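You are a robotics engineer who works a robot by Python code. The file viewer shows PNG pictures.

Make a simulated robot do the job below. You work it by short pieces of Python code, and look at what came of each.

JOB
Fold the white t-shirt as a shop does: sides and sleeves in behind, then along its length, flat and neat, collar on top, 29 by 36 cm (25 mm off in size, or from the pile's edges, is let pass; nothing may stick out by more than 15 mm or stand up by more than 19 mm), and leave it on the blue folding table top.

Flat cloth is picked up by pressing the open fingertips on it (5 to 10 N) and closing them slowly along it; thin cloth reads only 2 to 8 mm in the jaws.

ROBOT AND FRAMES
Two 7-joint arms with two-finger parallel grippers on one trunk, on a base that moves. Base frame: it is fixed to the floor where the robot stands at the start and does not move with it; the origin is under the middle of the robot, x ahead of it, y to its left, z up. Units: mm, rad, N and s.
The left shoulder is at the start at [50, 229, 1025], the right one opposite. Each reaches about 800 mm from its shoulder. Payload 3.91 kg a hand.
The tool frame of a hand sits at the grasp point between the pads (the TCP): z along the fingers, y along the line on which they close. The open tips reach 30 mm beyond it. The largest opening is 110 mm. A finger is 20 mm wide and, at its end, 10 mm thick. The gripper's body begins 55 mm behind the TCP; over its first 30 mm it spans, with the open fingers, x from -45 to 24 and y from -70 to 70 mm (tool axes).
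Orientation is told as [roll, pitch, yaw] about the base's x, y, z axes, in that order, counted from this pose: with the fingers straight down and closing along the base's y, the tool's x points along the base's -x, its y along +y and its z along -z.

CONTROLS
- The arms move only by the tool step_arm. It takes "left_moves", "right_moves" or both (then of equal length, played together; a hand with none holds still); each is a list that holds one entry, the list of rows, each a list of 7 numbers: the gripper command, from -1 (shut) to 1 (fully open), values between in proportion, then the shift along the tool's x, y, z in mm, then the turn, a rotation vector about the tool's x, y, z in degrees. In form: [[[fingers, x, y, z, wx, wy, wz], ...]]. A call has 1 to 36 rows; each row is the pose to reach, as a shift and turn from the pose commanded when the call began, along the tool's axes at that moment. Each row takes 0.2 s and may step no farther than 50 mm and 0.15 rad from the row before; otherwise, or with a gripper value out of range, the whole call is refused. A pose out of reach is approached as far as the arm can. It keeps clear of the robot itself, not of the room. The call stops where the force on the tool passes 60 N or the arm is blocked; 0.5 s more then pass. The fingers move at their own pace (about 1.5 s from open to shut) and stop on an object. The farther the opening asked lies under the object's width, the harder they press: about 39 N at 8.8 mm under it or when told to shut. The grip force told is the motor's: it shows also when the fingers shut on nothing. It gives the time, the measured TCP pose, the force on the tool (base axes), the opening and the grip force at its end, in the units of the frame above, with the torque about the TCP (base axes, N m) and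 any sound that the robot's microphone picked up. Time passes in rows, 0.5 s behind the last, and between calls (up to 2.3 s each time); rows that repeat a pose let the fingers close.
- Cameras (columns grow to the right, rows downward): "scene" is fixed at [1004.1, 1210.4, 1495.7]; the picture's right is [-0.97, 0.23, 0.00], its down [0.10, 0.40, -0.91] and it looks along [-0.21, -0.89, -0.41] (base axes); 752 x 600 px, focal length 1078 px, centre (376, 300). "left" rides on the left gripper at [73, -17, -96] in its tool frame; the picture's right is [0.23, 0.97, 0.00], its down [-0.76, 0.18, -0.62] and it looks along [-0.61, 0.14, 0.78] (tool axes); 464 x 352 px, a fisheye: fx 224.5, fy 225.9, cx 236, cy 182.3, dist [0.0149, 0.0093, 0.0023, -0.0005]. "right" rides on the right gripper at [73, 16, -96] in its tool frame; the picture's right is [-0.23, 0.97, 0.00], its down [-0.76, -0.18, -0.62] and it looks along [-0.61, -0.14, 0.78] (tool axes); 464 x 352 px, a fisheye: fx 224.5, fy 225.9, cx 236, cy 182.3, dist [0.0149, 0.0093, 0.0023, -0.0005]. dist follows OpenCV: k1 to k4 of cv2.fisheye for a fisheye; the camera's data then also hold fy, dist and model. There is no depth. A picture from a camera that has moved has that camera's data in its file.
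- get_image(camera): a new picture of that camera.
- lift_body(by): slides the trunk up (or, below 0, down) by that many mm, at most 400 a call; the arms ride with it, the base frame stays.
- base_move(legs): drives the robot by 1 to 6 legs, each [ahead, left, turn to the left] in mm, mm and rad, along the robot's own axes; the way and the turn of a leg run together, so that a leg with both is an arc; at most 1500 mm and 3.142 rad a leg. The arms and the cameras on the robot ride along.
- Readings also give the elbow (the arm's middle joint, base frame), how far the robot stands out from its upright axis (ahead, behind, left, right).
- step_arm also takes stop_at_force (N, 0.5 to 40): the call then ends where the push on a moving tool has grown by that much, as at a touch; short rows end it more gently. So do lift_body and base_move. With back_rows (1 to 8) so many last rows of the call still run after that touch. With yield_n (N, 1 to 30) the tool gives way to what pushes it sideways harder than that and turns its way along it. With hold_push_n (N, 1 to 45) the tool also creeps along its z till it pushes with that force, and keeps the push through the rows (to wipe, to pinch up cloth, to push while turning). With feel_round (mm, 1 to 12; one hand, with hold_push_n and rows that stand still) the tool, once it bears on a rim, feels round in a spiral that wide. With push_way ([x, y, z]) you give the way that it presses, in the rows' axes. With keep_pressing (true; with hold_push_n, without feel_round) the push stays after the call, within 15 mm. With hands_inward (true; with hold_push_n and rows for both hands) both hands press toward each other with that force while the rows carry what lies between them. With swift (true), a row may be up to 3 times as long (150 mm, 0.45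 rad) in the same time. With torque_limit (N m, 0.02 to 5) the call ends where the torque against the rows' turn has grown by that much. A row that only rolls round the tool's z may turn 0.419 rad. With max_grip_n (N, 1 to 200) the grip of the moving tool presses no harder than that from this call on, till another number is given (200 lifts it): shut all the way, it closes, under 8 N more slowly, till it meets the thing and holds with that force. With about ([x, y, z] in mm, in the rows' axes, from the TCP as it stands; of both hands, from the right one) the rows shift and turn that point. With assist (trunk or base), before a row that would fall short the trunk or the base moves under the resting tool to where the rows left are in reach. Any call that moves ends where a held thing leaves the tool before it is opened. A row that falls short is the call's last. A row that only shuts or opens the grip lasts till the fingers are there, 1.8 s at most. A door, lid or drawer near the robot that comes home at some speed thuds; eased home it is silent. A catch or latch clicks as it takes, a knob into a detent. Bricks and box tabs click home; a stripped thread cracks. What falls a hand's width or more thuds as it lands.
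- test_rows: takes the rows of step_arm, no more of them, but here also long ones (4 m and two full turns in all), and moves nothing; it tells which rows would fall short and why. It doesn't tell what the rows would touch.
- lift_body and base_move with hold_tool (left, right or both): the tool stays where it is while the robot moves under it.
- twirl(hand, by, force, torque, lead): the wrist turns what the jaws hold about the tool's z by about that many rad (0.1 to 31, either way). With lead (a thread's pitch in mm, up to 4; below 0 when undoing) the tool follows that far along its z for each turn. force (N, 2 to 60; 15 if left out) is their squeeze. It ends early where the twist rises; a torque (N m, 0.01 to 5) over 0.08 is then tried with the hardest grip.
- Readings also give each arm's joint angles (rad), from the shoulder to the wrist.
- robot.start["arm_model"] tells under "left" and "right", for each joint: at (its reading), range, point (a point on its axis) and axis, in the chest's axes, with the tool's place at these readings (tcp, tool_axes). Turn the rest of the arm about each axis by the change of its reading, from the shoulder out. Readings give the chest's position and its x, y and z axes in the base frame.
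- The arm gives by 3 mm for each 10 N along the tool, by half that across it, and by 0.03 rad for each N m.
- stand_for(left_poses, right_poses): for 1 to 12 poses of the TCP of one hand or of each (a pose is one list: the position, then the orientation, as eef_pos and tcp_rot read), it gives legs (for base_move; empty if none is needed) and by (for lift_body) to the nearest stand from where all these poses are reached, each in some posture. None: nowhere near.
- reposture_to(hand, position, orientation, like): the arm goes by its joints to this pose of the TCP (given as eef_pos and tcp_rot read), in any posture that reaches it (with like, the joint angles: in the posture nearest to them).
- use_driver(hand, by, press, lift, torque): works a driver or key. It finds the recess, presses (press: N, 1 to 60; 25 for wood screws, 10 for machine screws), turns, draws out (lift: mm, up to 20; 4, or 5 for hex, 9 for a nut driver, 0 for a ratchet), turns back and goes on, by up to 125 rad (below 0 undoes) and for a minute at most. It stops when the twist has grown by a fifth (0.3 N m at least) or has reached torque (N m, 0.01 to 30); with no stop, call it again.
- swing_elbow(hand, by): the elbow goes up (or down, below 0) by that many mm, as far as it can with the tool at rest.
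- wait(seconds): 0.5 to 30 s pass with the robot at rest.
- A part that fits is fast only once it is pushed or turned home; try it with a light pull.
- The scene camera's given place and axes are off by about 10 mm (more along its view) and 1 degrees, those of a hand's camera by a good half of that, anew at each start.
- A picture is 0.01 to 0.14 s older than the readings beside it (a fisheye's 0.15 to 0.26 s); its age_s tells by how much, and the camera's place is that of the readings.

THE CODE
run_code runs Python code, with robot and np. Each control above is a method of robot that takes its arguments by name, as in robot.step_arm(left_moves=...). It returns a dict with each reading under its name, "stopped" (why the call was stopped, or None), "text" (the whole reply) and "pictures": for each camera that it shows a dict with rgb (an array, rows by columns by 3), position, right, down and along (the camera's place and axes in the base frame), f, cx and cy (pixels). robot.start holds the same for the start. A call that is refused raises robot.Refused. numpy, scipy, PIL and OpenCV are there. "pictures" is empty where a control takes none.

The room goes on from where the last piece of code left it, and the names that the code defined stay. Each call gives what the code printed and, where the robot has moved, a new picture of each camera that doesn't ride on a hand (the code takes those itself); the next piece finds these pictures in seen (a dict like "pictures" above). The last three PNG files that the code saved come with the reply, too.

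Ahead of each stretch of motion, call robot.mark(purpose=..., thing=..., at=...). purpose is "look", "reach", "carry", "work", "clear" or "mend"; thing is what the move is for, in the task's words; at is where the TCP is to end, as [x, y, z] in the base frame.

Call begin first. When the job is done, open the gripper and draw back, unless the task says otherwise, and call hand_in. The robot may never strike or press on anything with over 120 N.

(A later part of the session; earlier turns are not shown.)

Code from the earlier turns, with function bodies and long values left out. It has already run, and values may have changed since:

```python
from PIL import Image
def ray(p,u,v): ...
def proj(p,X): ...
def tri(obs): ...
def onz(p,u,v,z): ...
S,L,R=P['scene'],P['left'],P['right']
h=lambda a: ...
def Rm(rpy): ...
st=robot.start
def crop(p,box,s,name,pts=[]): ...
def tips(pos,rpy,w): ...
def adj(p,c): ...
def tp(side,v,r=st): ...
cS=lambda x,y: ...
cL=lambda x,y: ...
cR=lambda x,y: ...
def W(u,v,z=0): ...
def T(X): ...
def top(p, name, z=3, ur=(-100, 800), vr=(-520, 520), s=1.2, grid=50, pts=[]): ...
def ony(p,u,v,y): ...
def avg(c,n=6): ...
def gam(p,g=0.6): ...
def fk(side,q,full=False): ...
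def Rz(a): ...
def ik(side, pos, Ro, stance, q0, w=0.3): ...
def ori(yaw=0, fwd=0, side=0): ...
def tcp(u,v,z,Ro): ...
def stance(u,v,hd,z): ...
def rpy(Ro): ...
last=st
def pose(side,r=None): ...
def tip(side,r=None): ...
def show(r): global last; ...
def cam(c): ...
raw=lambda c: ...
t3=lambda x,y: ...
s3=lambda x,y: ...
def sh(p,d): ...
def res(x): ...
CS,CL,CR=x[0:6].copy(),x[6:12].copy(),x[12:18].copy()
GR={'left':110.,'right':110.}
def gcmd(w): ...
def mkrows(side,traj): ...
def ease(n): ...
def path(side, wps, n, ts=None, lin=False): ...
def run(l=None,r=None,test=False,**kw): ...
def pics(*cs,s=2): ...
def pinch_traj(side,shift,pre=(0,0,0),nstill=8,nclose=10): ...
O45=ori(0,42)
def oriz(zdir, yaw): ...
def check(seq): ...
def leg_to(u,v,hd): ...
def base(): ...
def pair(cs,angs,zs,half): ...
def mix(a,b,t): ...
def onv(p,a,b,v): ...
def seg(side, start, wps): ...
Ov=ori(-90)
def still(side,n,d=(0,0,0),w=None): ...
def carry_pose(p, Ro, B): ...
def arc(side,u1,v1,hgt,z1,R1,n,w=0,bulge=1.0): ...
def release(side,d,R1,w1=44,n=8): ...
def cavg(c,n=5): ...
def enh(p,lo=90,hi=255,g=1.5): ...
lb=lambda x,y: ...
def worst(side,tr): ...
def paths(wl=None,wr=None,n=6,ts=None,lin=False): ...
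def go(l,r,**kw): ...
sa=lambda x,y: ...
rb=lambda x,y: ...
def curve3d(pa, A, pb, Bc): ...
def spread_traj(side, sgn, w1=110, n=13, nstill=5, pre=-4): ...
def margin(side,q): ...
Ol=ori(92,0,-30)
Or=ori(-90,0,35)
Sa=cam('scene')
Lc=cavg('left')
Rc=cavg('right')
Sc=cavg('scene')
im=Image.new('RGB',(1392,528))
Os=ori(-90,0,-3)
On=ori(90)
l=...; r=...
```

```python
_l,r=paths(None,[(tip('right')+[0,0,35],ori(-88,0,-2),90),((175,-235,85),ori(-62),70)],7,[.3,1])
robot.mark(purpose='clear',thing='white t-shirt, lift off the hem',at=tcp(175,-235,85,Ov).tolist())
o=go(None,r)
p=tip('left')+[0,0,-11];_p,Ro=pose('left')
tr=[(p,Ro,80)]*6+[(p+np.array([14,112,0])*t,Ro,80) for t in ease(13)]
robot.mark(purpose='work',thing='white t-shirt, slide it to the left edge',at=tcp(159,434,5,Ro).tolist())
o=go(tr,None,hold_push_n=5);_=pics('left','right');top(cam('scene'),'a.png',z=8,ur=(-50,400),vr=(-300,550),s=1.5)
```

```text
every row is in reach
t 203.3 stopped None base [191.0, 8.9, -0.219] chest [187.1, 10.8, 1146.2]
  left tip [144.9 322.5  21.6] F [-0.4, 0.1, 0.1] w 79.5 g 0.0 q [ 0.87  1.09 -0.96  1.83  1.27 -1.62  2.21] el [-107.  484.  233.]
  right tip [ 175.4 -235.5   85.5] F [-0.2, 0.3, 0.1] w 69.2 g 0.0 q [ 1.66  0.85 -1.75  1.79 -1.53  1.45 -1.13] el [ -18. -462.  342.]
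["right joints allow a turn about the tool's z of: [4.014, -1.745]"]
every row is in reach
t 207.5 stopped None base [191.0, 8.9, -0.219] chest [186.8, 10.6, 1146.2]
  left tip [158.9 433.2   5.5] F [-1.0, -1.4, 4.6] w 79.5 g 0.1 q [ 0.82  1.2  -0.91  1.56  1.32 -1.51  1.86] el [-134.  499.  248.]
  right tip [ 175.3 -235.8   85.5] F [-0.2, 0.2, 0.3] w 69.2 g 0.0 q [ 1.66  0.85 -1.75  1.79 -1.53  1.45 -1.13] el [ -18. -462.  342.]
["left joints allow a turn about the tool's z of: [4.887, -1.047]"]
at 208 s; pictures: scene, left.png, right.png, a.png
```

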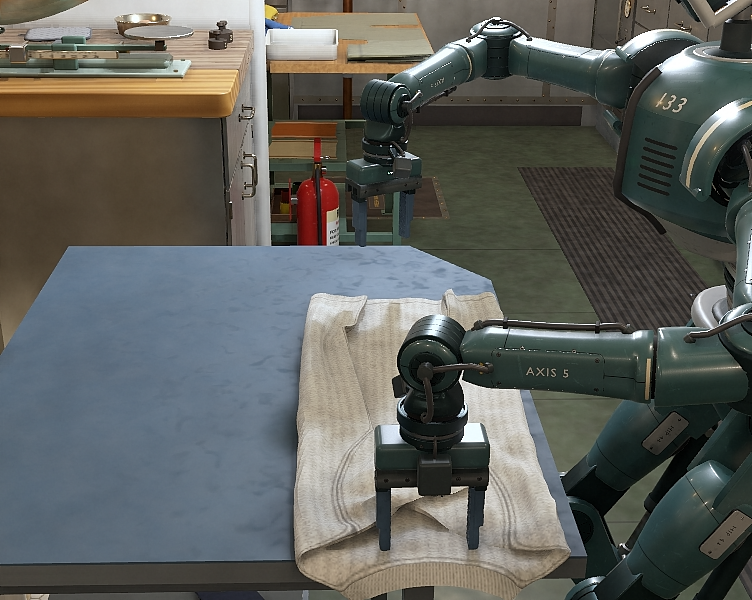

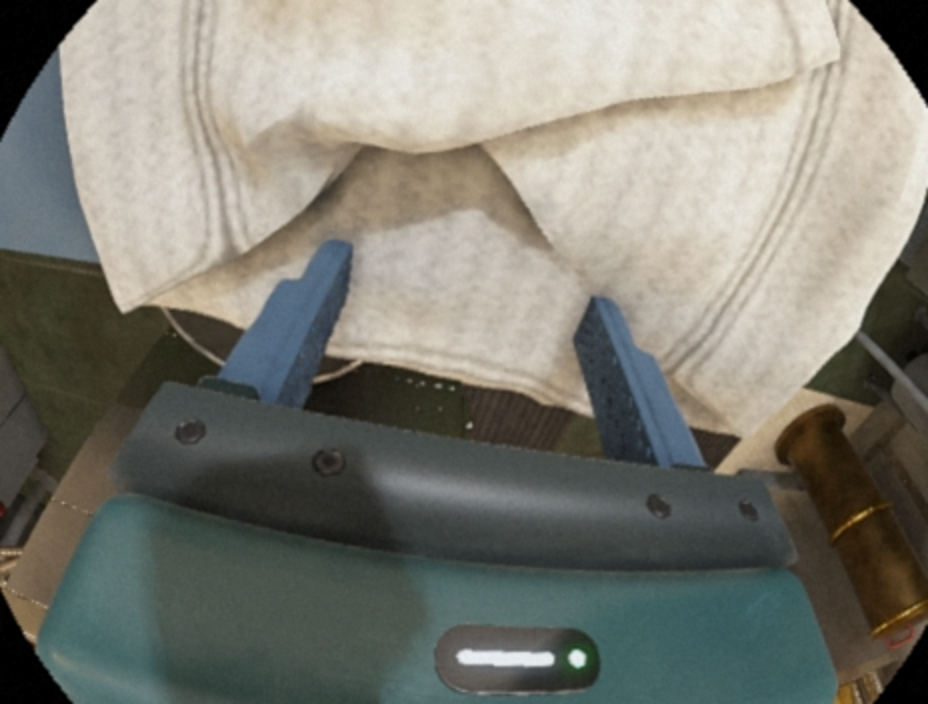

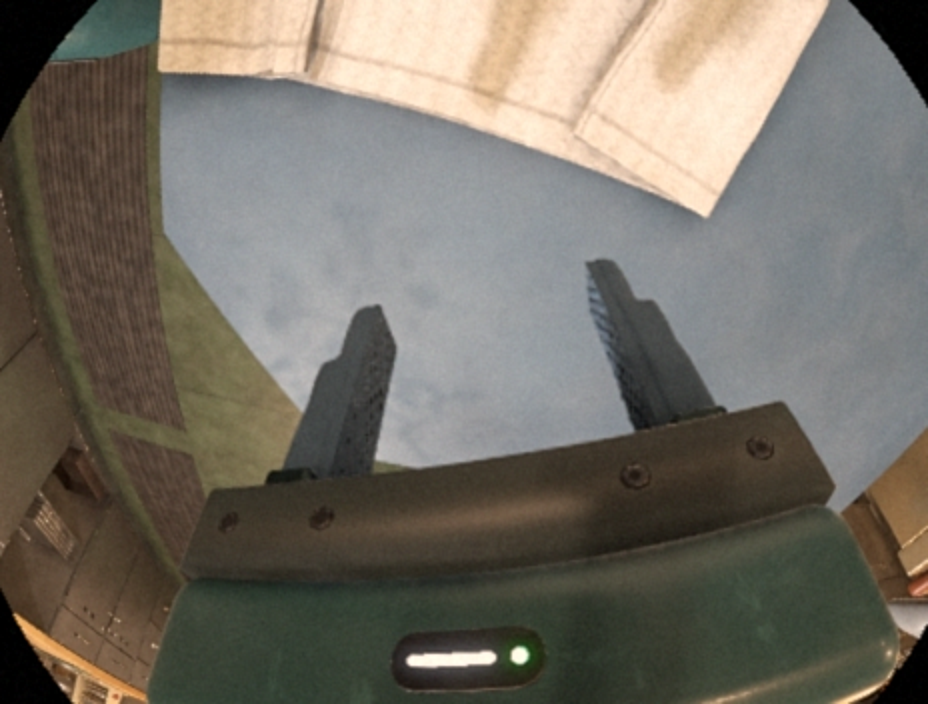

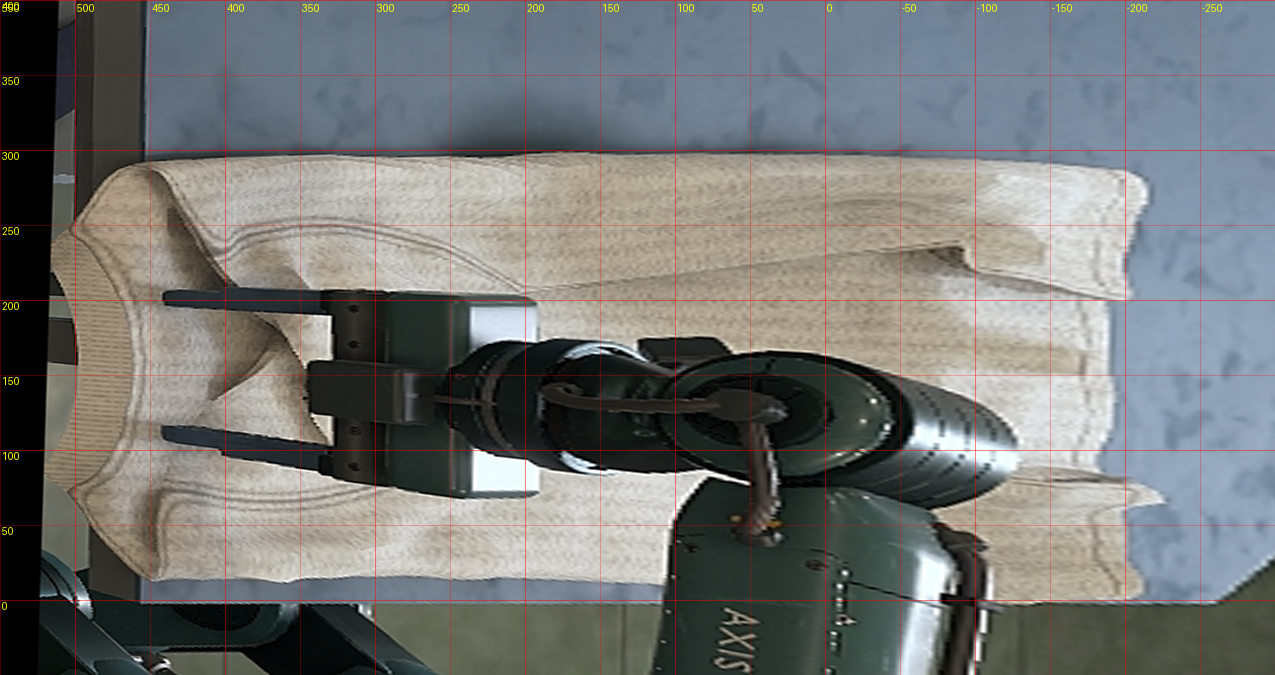

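```python
qL=np.array([1.5,0.6,-1.6,1.5,1.4,-1.4,0.5]);qR=np.array([1.5,0.6,-1.7,1.5,-1.6,1.4,-2.2])
for hd,ub,zc in [(0,-300,1146),(0,-300,1230),(-15,-300,1200),(-15,-260,1230)]:
    print('heading',hd,ub,zc)
    for z,t in [(5,0),(280,-20)]:
        row=[]
        for dv in range(-350,301,50):
            B=stance(ub,0,hd,zc);Ro=ori(0,0,t)
            a=ik('left',tcp(250,dv,z,Ro),Ro,B,qL,0.05);b=ik('right',tcp(42,dv,z,Ro),Ro,B,qR,0.05)
            row.append(f"{dv}:{'L' if a[1]>2 else ''}{'R' if b[1]>2 else ''}")
        print('  z',z,' '.join(row))
```

```text
heading 0 -300 1146
  z 5 -350:L -300:L -250:L -200:L -150:L -100:L -50: 0: 50: 100: 150: 200:R 250:R 300:R
  z 280 -350:L -300:L -250:L -200:L -150: -100: -50: 0: 50: 100: 150:R 200:R 250:R 300:R
heading 0 -300 1230
  z 5 -350:L -300:L -250:L -200:L -150:L -100:L -50: 0: 50: 100: 150: 200:R 250:R 300:R
  z 280 -350:L -300:L -250:L -200:L -150: -100: -50: 0: 50: 100: 150:R 200:R 250:R 300:R
heading -15 -300 1200
  z 5 -350:L -300:L -250:L -200:L -150: -100: -50: 0: 50: 100: 150:R 200:R 250:R 300:R
  z 280 -350:L -300:L -250: -200: -150: -100: -50: 0: 50:R 100:R 150:R 200:R 250:R 300:R
heading -15 -260 1230
  z 5 -350:L -300:L -250:L -200: -150: -100: -50: 0: 50: 100: 150:R 200:R 250:R 300:R
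  z 280 -350:L -300: -250: -200: -150: -100: -50: 0: 50:R 100:R 150:R 200:R 250:R 300:R
at 208 s; pictures: none, as the robot has not moved
```

```python
def fakecam(t,Ro):
    p=dict(L);A=Rm(st['left_tcp_rot']).T
    p['position']=tcp(*t,Ro)+Ro@(A@(L['position']-st['left_eef_pos']))
    for k in('right','down','along'): p[k]=Ro@(A@L[k])
    return adj(p,CL)
c1=fakecam((52,237,463),O45);c2=fakecam((52,237,717),O45)
for n,a,b in [('counter far corner',(712,290),(708,205)),('plate',(827,298),(813,196)),('bin rim',(715,92),(692,28))]:
    X,e=tri([(c1,h(a[0]),h(a[1])),(c2,h(b[0]),h(b[1]))]);print(n,T(X).round(),np.array(e).ravel())
for s in [(-260,560,-15,1230),(-280,590,-10,1230),(-300,580,-5,1230)]:
    B=stance(*s)
    for v,z,t in [(450,15,-35),(425,5,0),(475,5,-3),(505,15,-52),(462,-8,-52),(400,330,-10)]:
        Ro=ori(0,0,t)
        a=ik('left',tcp(255,v,z,Ro),Ro,B,qL,0.05);b=ik('right',tcp(52,v,z,Ro),Ro,B,qR,0.05)
        print(s,v,t,a[0].round(2),round(a[1]),T(a[2]).round(),'|',b[0].round(2),round(b[1]))
```

```text
counter far corner [783. 928.  53.] [-0.5 -0.   0.4 -0. ]
plate [ 493. 1029.  127.] [-0.5  0.   0.5 -0.1]
bin rim [ 500.  730. -281.] [-3.   0.8  2.6 -0.8]
(-260, 560, -15, 1230) 450 -35 [ 1.09  0.51 -1.52  1.36  1.53 -0.76  0.98] 0 [123. 832. 281.] | [ 1.24 -0.09 -1.97  1.56 -1.95  1.84 -1.62] 0
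(-260, 560, -15, 1230) 425 0 [ 1.24  0.04 -1.64  0.92  1.35 -1.31  1.19] 0 [129. 685. 307.] | [ 1.26  0.41 -1.86  1.91 -1.99  1.29 -1.8 ] 0
(-260, 560, -15, 1230) 475 -3 [ 1.22  0.26 -1.63  1.18  1.33 -1.27  1.22] 0 [140. 752. 306.] | [ 1.32  0.2  -1.93  1.82 -1.94  1.3  -1.67] 0
(-260, 560, -15, 1230) 505 -52 [ 0.92  0.72 -1.42  1.41  2.02 -0.59  0.38] 0 [ 87. 901. 264.] | [ 1.17 -0.35 -2.05  1.26 -1.92  1.96 -1.64] 27
(-260, 560, -15, 1230) 462 -52 [ 0.87  0.57 -1.36  1.28  1.92 -0.59  0.41] 0 [ 89. 861. 237.] | [ 1.14 -0.35 -2.14  1.19 -1.93  1.96 -1.67] 1
(-260, 560, -15, 1230) 400 -10 [ 1.78  0.13 -1.45  1.09  1.75 -1.63  1.26] 0 [145. 709. 477.] | [ 1.89  0.41 -1.43  1.98 -1.23  1.86 -1.8 ] 0
(-280, 590, -10, 1230) 450 -35 [ 1.08  0.24 -1.44  1.06  1.56 -0.86  0.82] 0 [ 85. 813. 269.] | [ 1.3   0.06 -2.    1.64 -1.92  1.77 -1.61] 0
(-280, 590, -10, 1230) 425 0 [ 1.22 -0.35 -1.57  0.31  1.35 -1.28  0.87] 5 [ 50. 637. 312.] | [ 1.26  0.59 -1.85  1.94 -1.99  1.26 -1.86] 0
(-280, 590, -10, 1230) 475 -3 [ 1.23 -0.04 -1.63  0.78  1.39 -1.26  1.02] 0 [ 90. 724. 307.] | [ 1.27  0.39 -1.86  1.87 -1.98  1.34 -1.74] 0
(-280, 590, -10, 1230) 505 -52 [ 0.9   0.46 -1.28  1.16  1.89 -0.75  0.38] 0 [ 54. 885. 236.] | [ 1.23 -0.33 -2.14  1.21 -1.8   1.95 -1.64] 0
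(-280, 590, -10, 1230) 462 -52 [ 0.91  0.31 -1.33  1.    1.93 -0.7   0.32] 0 [ 60. 840. 230.] | [ 1.2  -0.2  -2.15  1.29 -1.88  1.92 -1.63] 0
(-280, 590, -10, 1230) 400 -10 [ 1.77 -0.21 -1.39  0.6   1.66 -1.67  1.02] 0 [ 82. 673. 474.] | [ 1.95  0.59 -1.52  2.01 -1.23  1.83 -1.88] 0
(-300, 580, -5, 1230) 450 -35 [ 1.11  0.06 -1.42  0.8   1.65 -0.92  0.61] 0 [ 48. 779. 273.] | [ 1.32  0.11 -2.    1.62 -1.88  1.75 -1.59] 0
(-300, 580, -5, 1230) 425 0 [ 1.22 -0.35 -1.57  0.38  1.32 -1.22  0.85] 27 [ 24. 655. 312.] | [ 1.27  0.64 -1.84  1.93 -1.98  1.25 -1.83] 0
(-300, 580, -5, 1230) 475 -3 [ 1.23 -0.31 -1.59  0.32  1.42 -1.25  0.73] 0 [ 31. 667. 312.] | [ 1.27  0.45 -1.84  1.86 -1.97  1.33 -1.72] 0
(-300, 580, -5, 1230) 505 -52 [ 0.94  0.28 -1.23  0.92  1.91 -0.87  0.24] 0 [ 23. 850. 236.] | [ 1.24 -0.28 -2.12  1.18 -1.78  1.94 -1.64] 0
(-300, 580, -5, 1230) 462 -52 [ 0.93  0.11 -1.2   0.71  1.9  -0.86  0.16] 0 [ 23. 797. 230.] | [ 1.21 -0.15 -2.14  1.26 -1.86  1.91 -1.63] 0
(-300, 580, -5, 1230) 400 -10 [ 1.83 -0.35 -1.57  0.38  1.86 -1.59  0.85] 12 [ 32. 655. 483.] | [ 1.96  0.65 -1.54  2.01 -1.23  1.84 -1.85] 0
at 208 s; pictures: none, as the robot has not moved
```

```python
B=stance(-260,30,-15,1146);O0=ori(0)
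check([(B,(252,-165,5,O0),(40,-165,5,O0)),(B,(252,-125,140,ori(0,0,-8)),(40,-125,140,ori(0,0,-8))),(B,(252,20,255,ori(0,0,-15)),(40,20,255,ori(0,0,-15)))])
pl_,Rl_=carry_pose((252,-160,75),O0,B);pr_,Rr_=carry_pose((40,-160,75),O0,B);print(pl_,pr_)
l,r=paths([(tip('left')+[0,-3,45],ori(88),80),((215,250,95),ori(55),60),(pl_,Rl_,42)],[(tip('right')+[-5,2,0],ori(-58),68),((115,-185,82),ori(-25),55),(pr_,Rr_,42)],14,[.16,.55,1])
print(len(l))
robot.mark(purpose='reach',thing='white t-shirt, hem corners of the strip',at=tcp(252,-160,5,O0).tolist())
o=go(l,r)
o=robot.base_move(legs=[leg_to(-260,30,-15)]);show(o);print(base())
Lc=cavg('left');Rc=cavg('right');Sc=cavg('scene')
top(Sc,'a.png',z=8,ur=(-50,400),vr=(-300,550),s=1.5)
top(enh(Lc,60,255,1.2),'b.png',z=8,ur=(-30,330),vr=(-260,-20),s=2.5,grid=25);top(enh(Rc,60,255,1.2),'c.png',z=8,ur=(-30,330),vr=(-260,-20),s=2.5,grid=25)
im=Image.new('RGB',(1210,900));im.paste(Image.open('b.png'),(0,0));im.paste(Image.open('c.png'),(610,0));im.save('b.png')
im=Image.new('RGB',(1392,528));im.paste(Image.fromarray(enh(Lc,60,255,1.2)['rgb']).resize((696,528),Image.BICUBIC),(0,0));im.paste(Image.fromarray(enh(Rc,60,255,1.2)['rgb']).resize((696,528),Image.BICUBIC),(696,0));im.save('c.png')
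```

```text
[ 1.29 -0.14 -1.38  0.77  1.21 -1.53  1.16] 0.0 [115. 102. 245.] | [ 1.54  0.63 -1.9   2.14 -1.78  1.29 -1.87] 0.0 [ -62. -434.  312.]
[ 1.42  0.13 -1.21  1.21  1.34 -1.7   1.29] 0.0 [150. 179. 286.] | [ 1.82  0.43 -1.7   2.13 -1.41  1.57 -1.73] 0.0 [ -28. -385.  395.]
[ 1.48  0.56 -0.98  1.58  1.58 -1.87  1.27] 0.0 [149. 313. 313.] | [ 2.04 -0.11 -1.5   1.65 -1.12  1.81 -1.63] 0.0 [   5. -222.  467.]
[262.391 -65.708  75.   ] [  57.474 -120.049   75.   ]
18
every row is in reach
t 212.4 stopped None base [191.0, 8.9, -0.219] chest [187.1, 10.6, 1144.7]
  left tip [262.  -65.   70.2] F [-0.1, 0.3, 0.0] w 43.4 g 0.1 q [ 1.36 -0.13 -1.25  0.83  1.18 -1.68  1.17] el [ 64. 158. 266.]
  right tip [  58.  -119.2   74.1] F [-0.6, 0.1, 0.3] w 40.9 g 0.0 q [ 1.65  0.65 -1.76  2.17 -1.6   1.42 -1.88] el [  23. -413.  340.]
["left joints allow a turn about the tool's z of: [4.189, -1.92]", "right joints allow a turn about the tool's z of: [4.887, -1.047]"]
t 213.8 stopped None base [216.2, 44.4, -0.479] chest [216.9, 47.7, 1144.8]
  left tip [ 251.8 -159.7   70.3] F [-0.1, 0.1, 0.1] w 43.4 g 0.0 q [ 1.36 -0.13 -1.25  0.83  1.18 -1.69  1.17] el [118. 105. 267.]
  right tip [  40.8 -160.5   74.1] F [-0.5, 0.4, 0.3] w 40.9 g 0.0 q [ 1.65  0.65 -1.76  2.17 -1.6   1.42 -1.88] el [ -67. -436.  340.]
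[-264.2   26.8  -15. ]
at 214 s; pictures: scene, a.png, b.png, c.png
```

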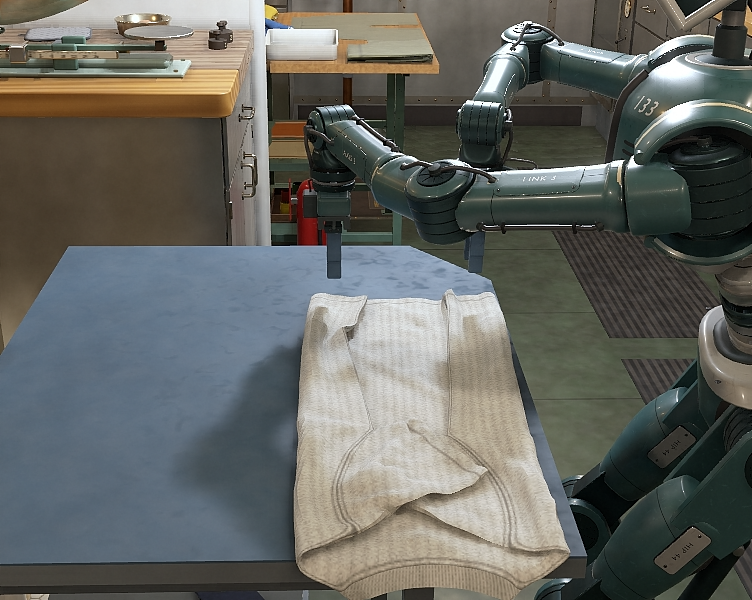

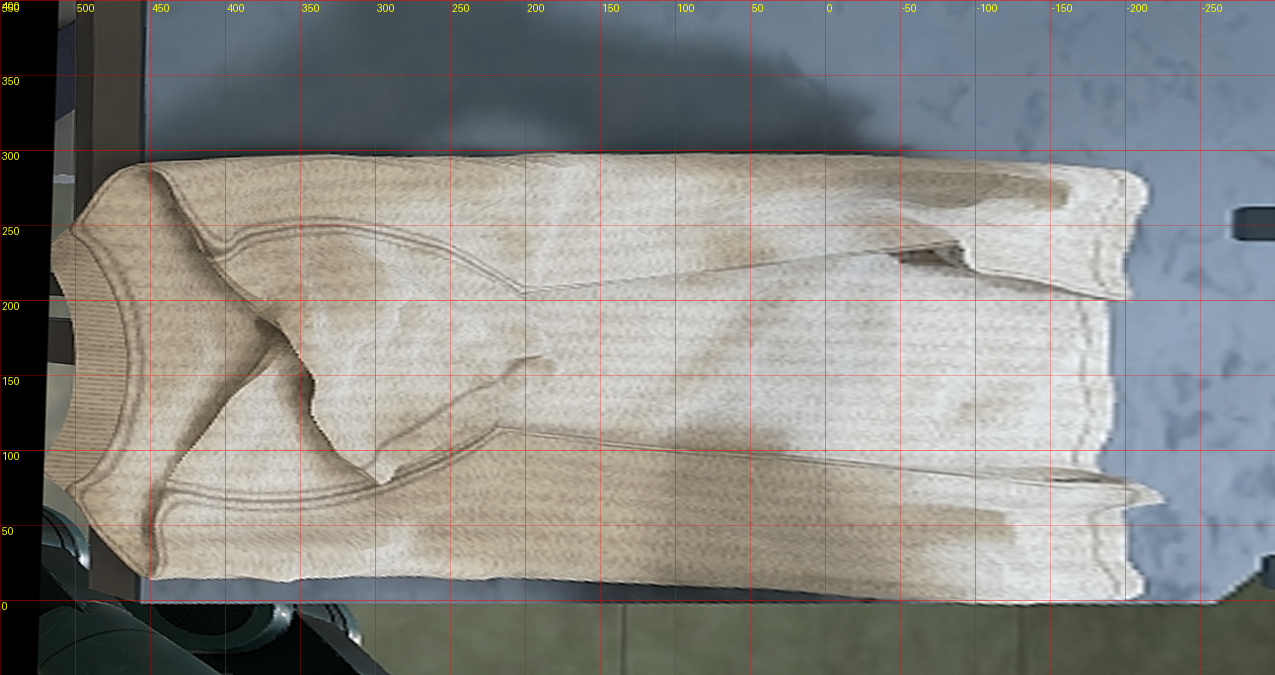

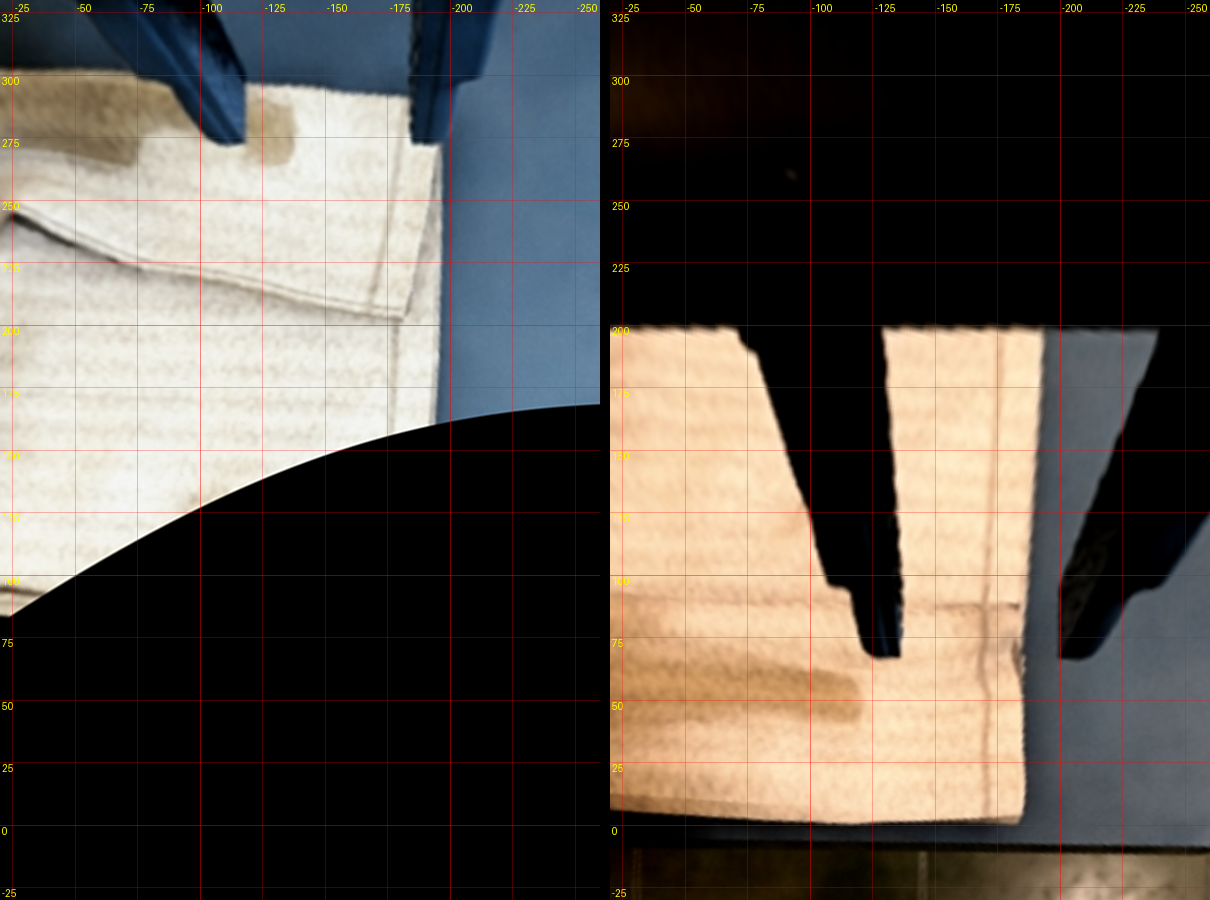

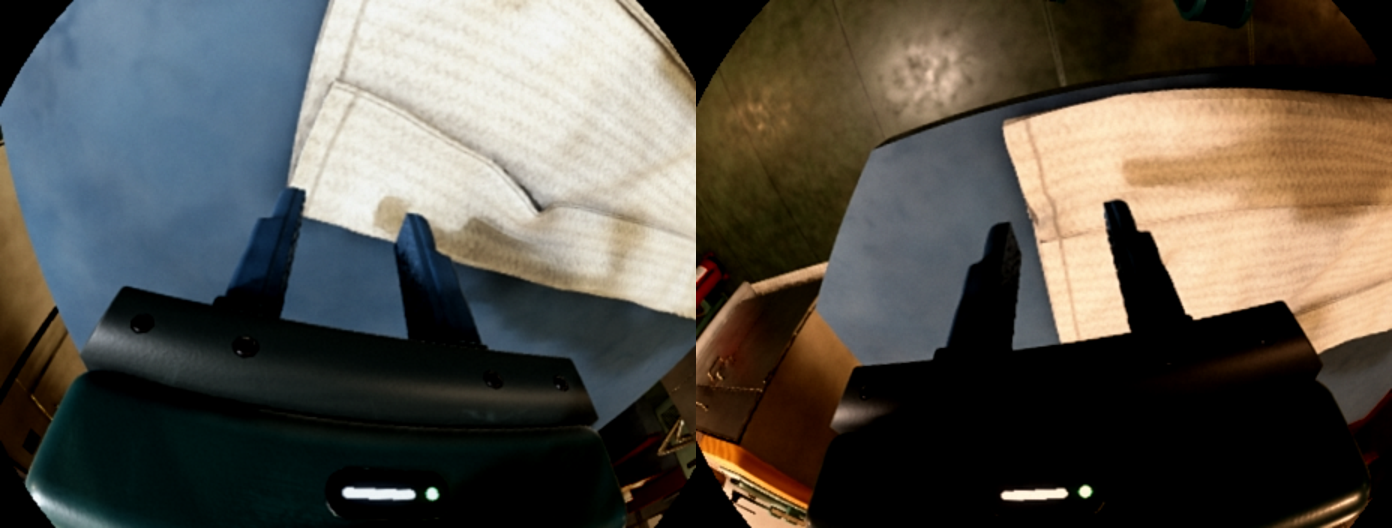

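```python
print(base(), tip('left'), tip('right'))
pics('scene','left','right')
```

```text
[-264.2   26.8  -15. ] [ 251.8   -159.665   70.301] [  40.798 -160.51    74.101]
at 214 s; pictures: scene.png, left.png, right.png
```

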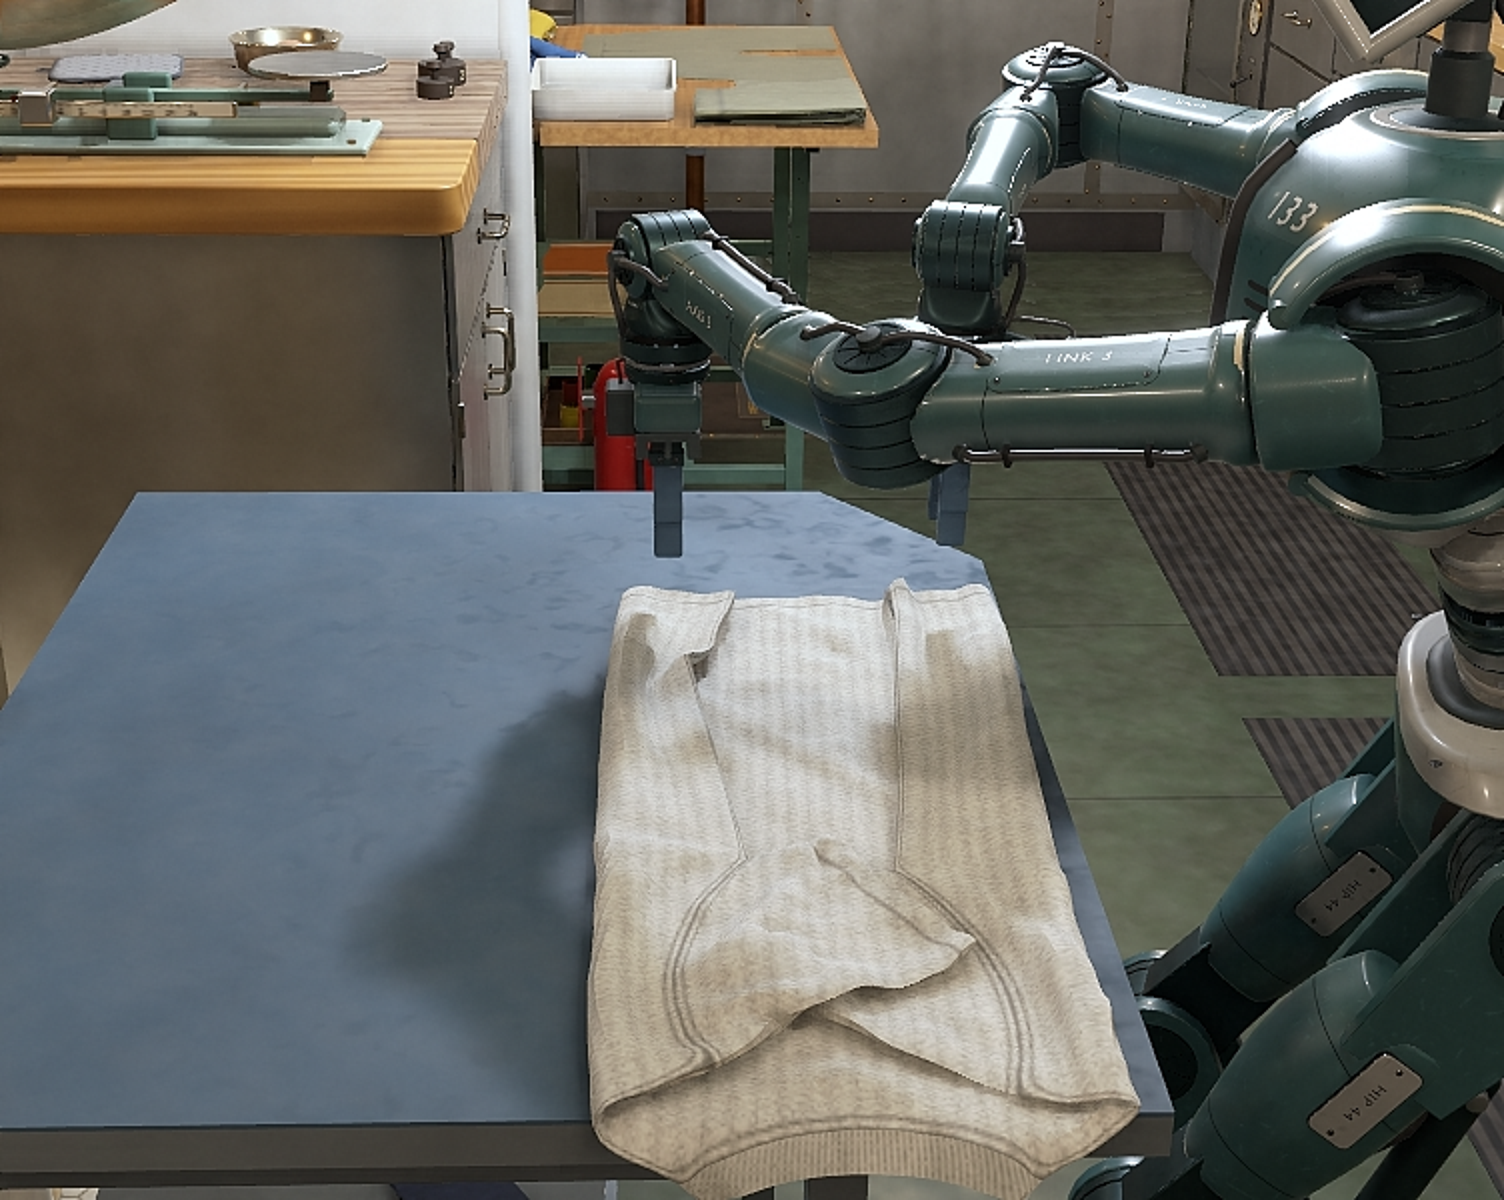

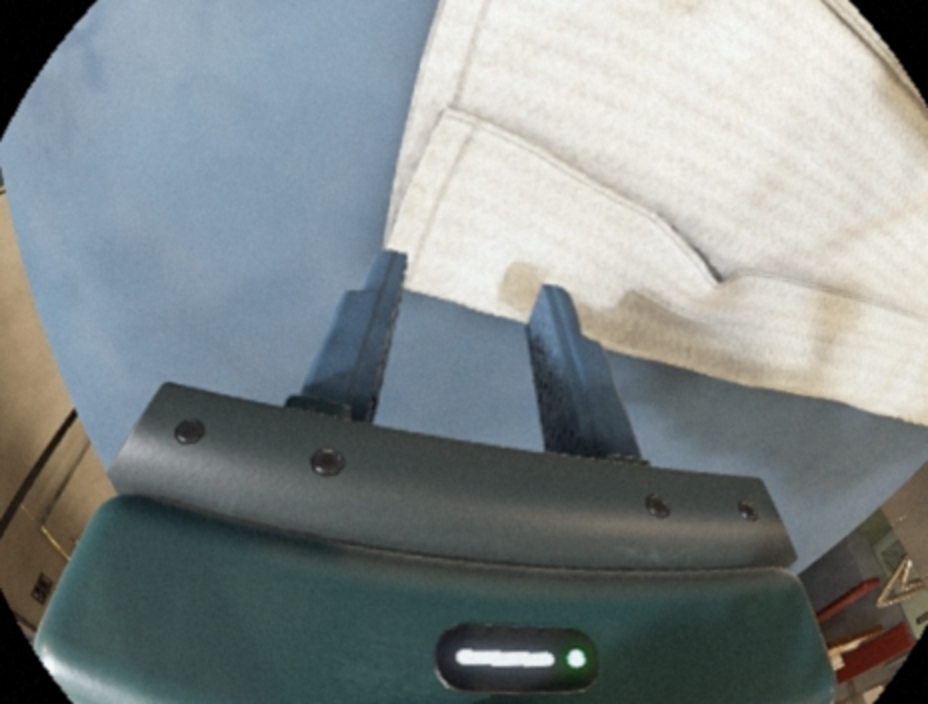

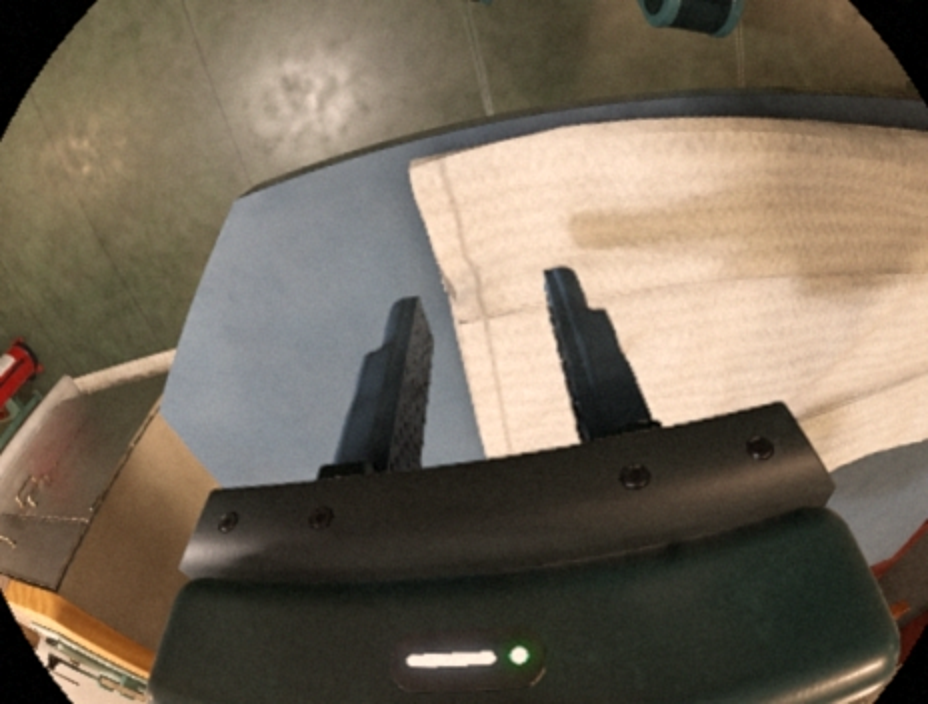

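```python
pl=cavg('left');pr=cavg('right');ps=cavg('scene')
top(pl,'a.png',z=4,ur=(100,340),vr=(-260,-20),s=3.5,grid=20,pts=[(252,-160)])
top(pr,'b.png',z=4,ur=(-40,200),vr=(-260,-20),s=3.5,grid=20,pts=[(41,-160)])
top(ps,'c.png',z=4,ur=(-50,400),vr=(-260,540),s=1.8,grid=50)
print(GR,last['left_opening'] if 'left_opening' in last else list(last.keys()))
```

```text
{'left': 42.0, 'right': 42.0} ['stopped', 'text', 'time_s', 'left_eef_pos', 'left_tcp_rot', 'left_force', 'left_moment', 'left_gripper_width', 'left_grasp_force', 'left_joint angles', 'left_elbow', 'right_eef_pos', 'right_tcp_rot', 'right_force', 'right_moment', 'right_gripper_width', 'right_grasp_force', 'right_joint angles', 'right_elbow', 'trunk travel left (down, up)', 'robot x, y, heading', 'stands out', 'chest position', 'chest axes', 'pictures']
at 214 s; pictures: a.png, b.png, c.png
```

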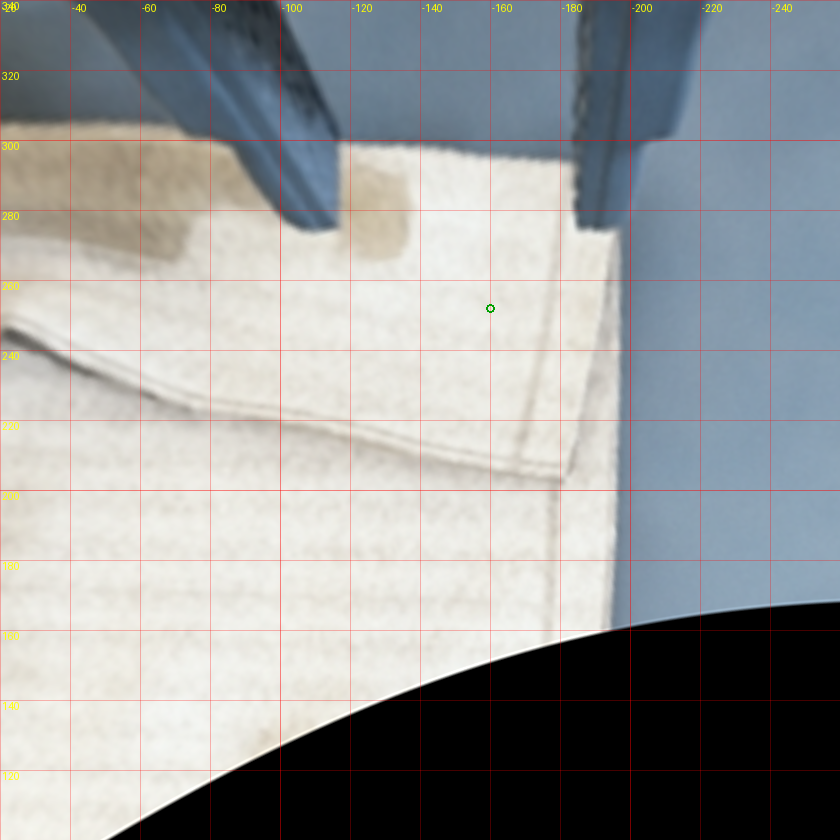

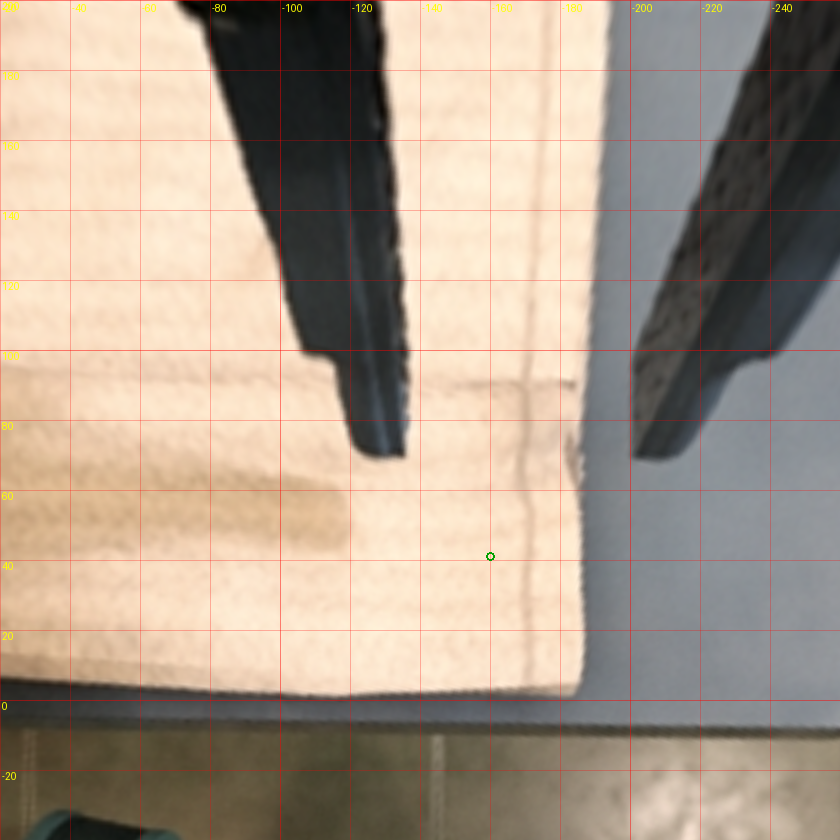

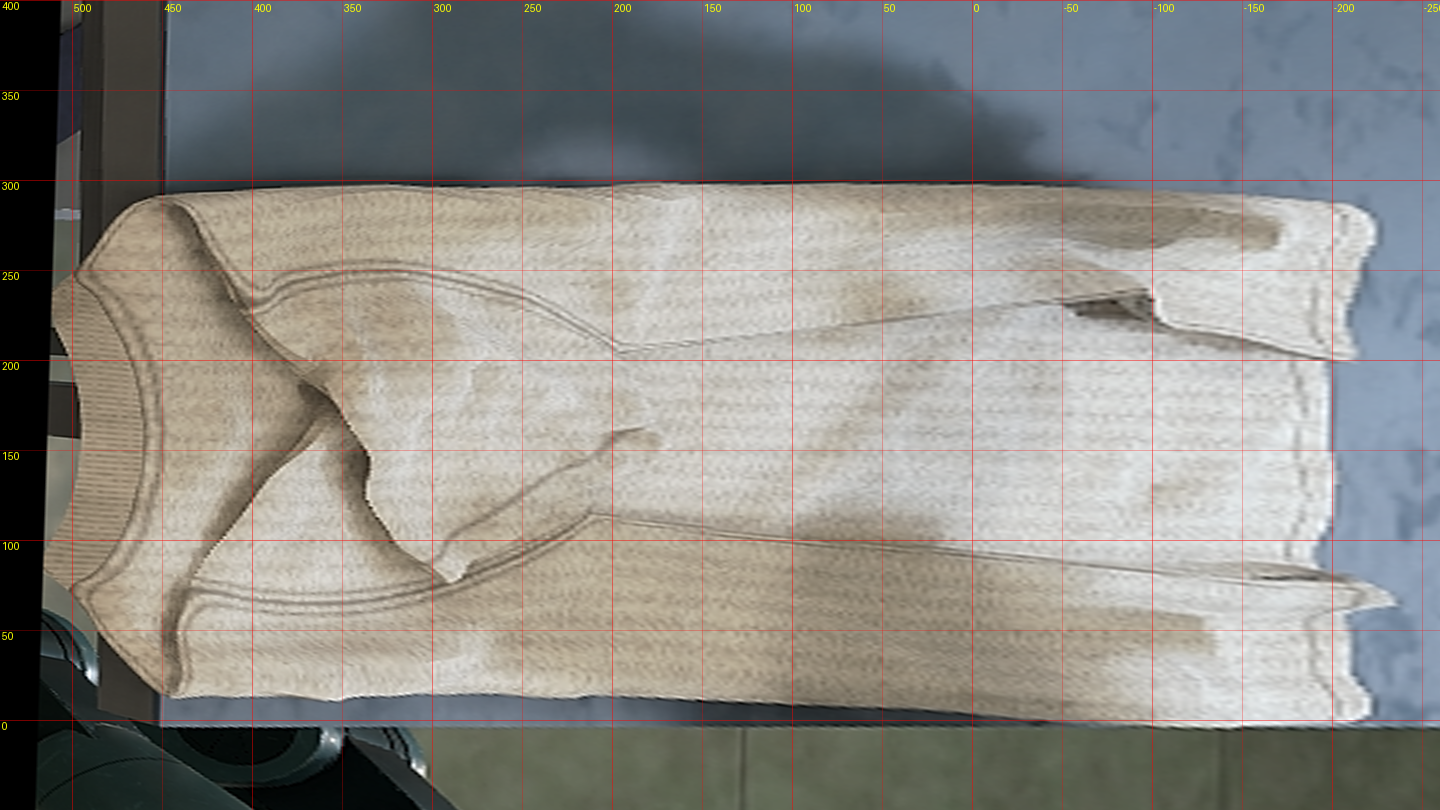

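```python
robot.mark(purpose='reach',thing='hem of the white t-shirt',at=tcp(40,-161,3,O0).tolist())
l,r=paths([((254,-165,11),O0,42)],[((40,-161,7),O0,42)],n=5)
o=go(l,r)
l=pinch_traj('left',(0,19,0),pre=(0,0,-3));r=pinch_traj('right',(0,19,0),pre=(0,0,-3))
o=run(l,r,hold_push_n=7)
pics('left','right')
```

```text
every row is in reach
t 215.3 stopped None base [216.2, 44.5, -0.479] chest [217.0, 47.7, 1144.8]
  left tip [ 254.5 -165.1   11. ] F [-0.5, 0.3, 0.4] w 41.4 g 0.1 q [ 1.27 -0.17 -1.28  0.73  1.12 -1.57  1.12] el [106.  97. 241.]
  right tip [  40.2 -161.3    7.2] F [-0.4, 0.6, 0.7] w 40.9 g 0.0 q [ 1.51  0.63 -1.85  2.12 -1.78  1.33 -1.88] el [ -65. -432.  304.]
["left joints allow a turn about the tool's z of: [4.014, -1.92]", "right joints allow a turn about the tool's z of: [5.061, -1.047]"]
t 220.3 stopped None base [216.2, 44.5, -0.479] chest [216.6, 47.9, 1144.6]
  left tip [ 253.9 -149.1    8.4] F [-0.6, -1.8, 7.6] w 6.2 g 14.7 q [ 1.24 -0.09 -1.27  0.85  1.11 -1.58  1.15] el [114. 119. 232.]
  right tip [  40.3 -143.9    4.4] F [-0.7, -1.2, 5.6] w 6.2 g 10.0 q [ 1.5   0.57 -1.85  2.11 -1.79  1.33 -1.83] el [ -53. -421.  299.]
["left joints allow a turn about the tool's z of: [4.189, -1.92]", "right joints allow a turn about the tool's z of: [5.061, -1.222]"]
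at 220 s; pictures: scene, left.png, right.png
```

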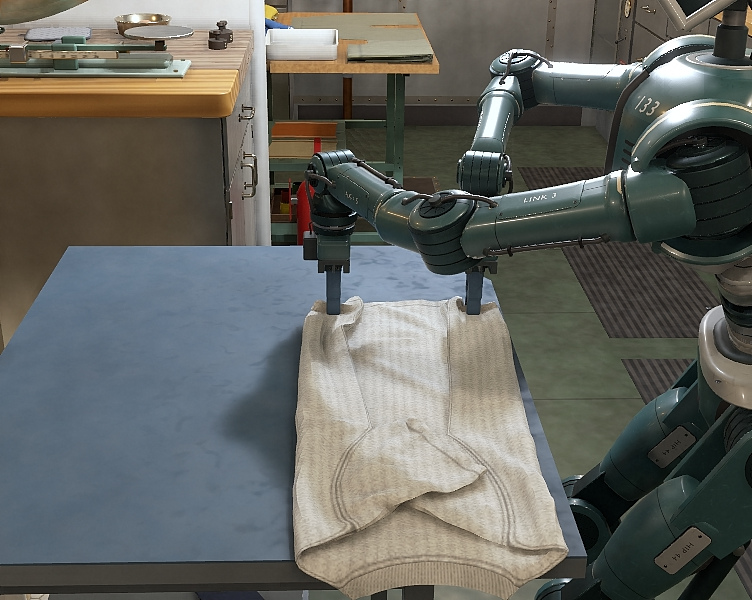

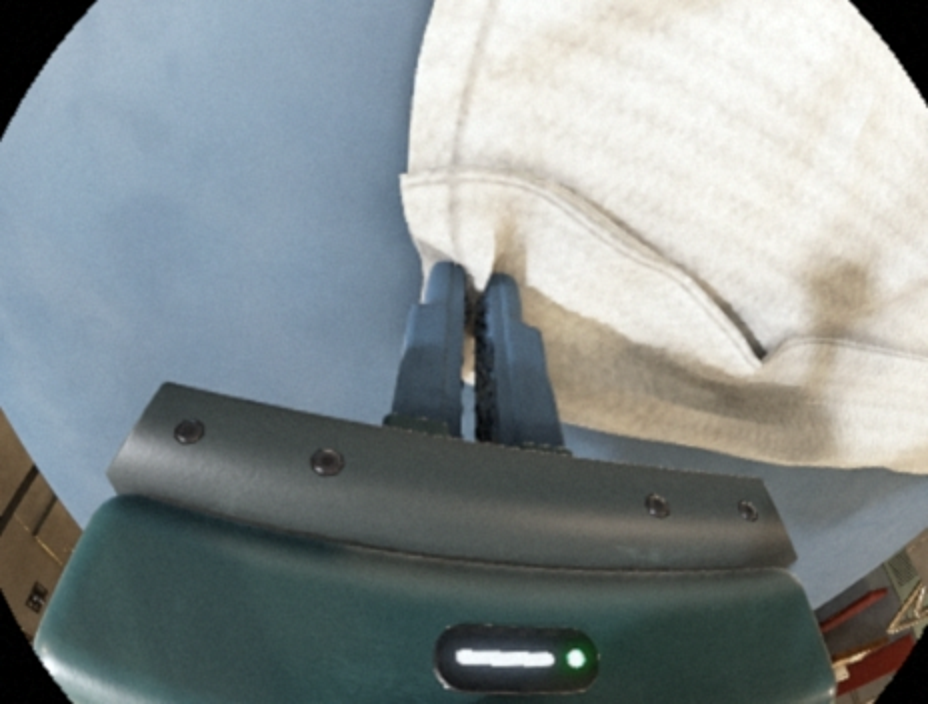

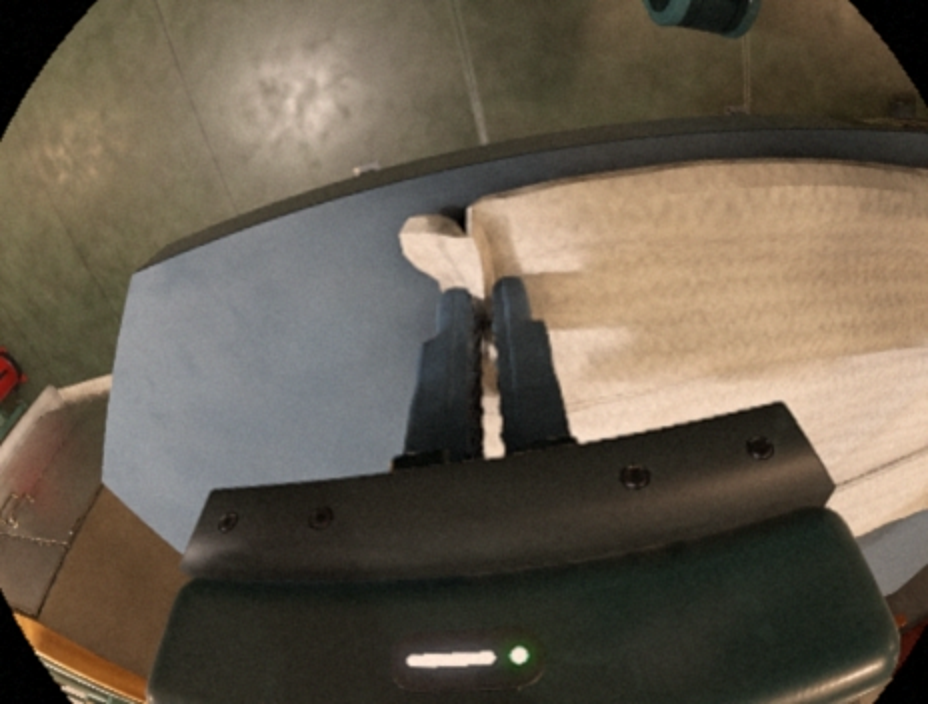

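```python
robot.mark(purpose='work',thing='fold the hem half of the t-shirt over onto the collar half',at=tcp(50,445,10,ori(0,0,-35)).tolist())
Ra=ori(0,0,-4)
l,r=paths([((254,-146,25),O0,0),((254,-134,65),Ra,0)],[((40,-141,22),O0,0),((40,-129,62),Ra,0)],n=6)
o=go(l,r)
pics('left','right')
p=cam('scene');crop(p,(270,230,560,400),5,'scene.png')
```

```text
every row is in reach
t 221.9 stopped None base [216.2, 44.5, -0.479] chest [217.3, 47.7, 1144.6]
  left tip [ 254.3 -132.8   62.2] F [-0.6, 0.2, -0.2] w 4.8 g 38.9 q [ 1.28  0.02 -1.19  1.05  1.16 -1.68  1.2 ] el [129. 151. 243.]
  right tip [  40.6 -128.8   60.2] F [-0.5, 0.3, 0.0] w 6.2 g 9.6 q [ 1.6   0.49 -1.76  2.13 -1.65  1.48 -1.75] el [ -33. -400.  330.]
["left joints allow a turn about the tool's z of: [4.189, -1.92]", "right joints allow a turn about the tool's z of: [4.712, -1.222]"]
at 222 s; pictures: scene, left.png, right.png, scene.png
```

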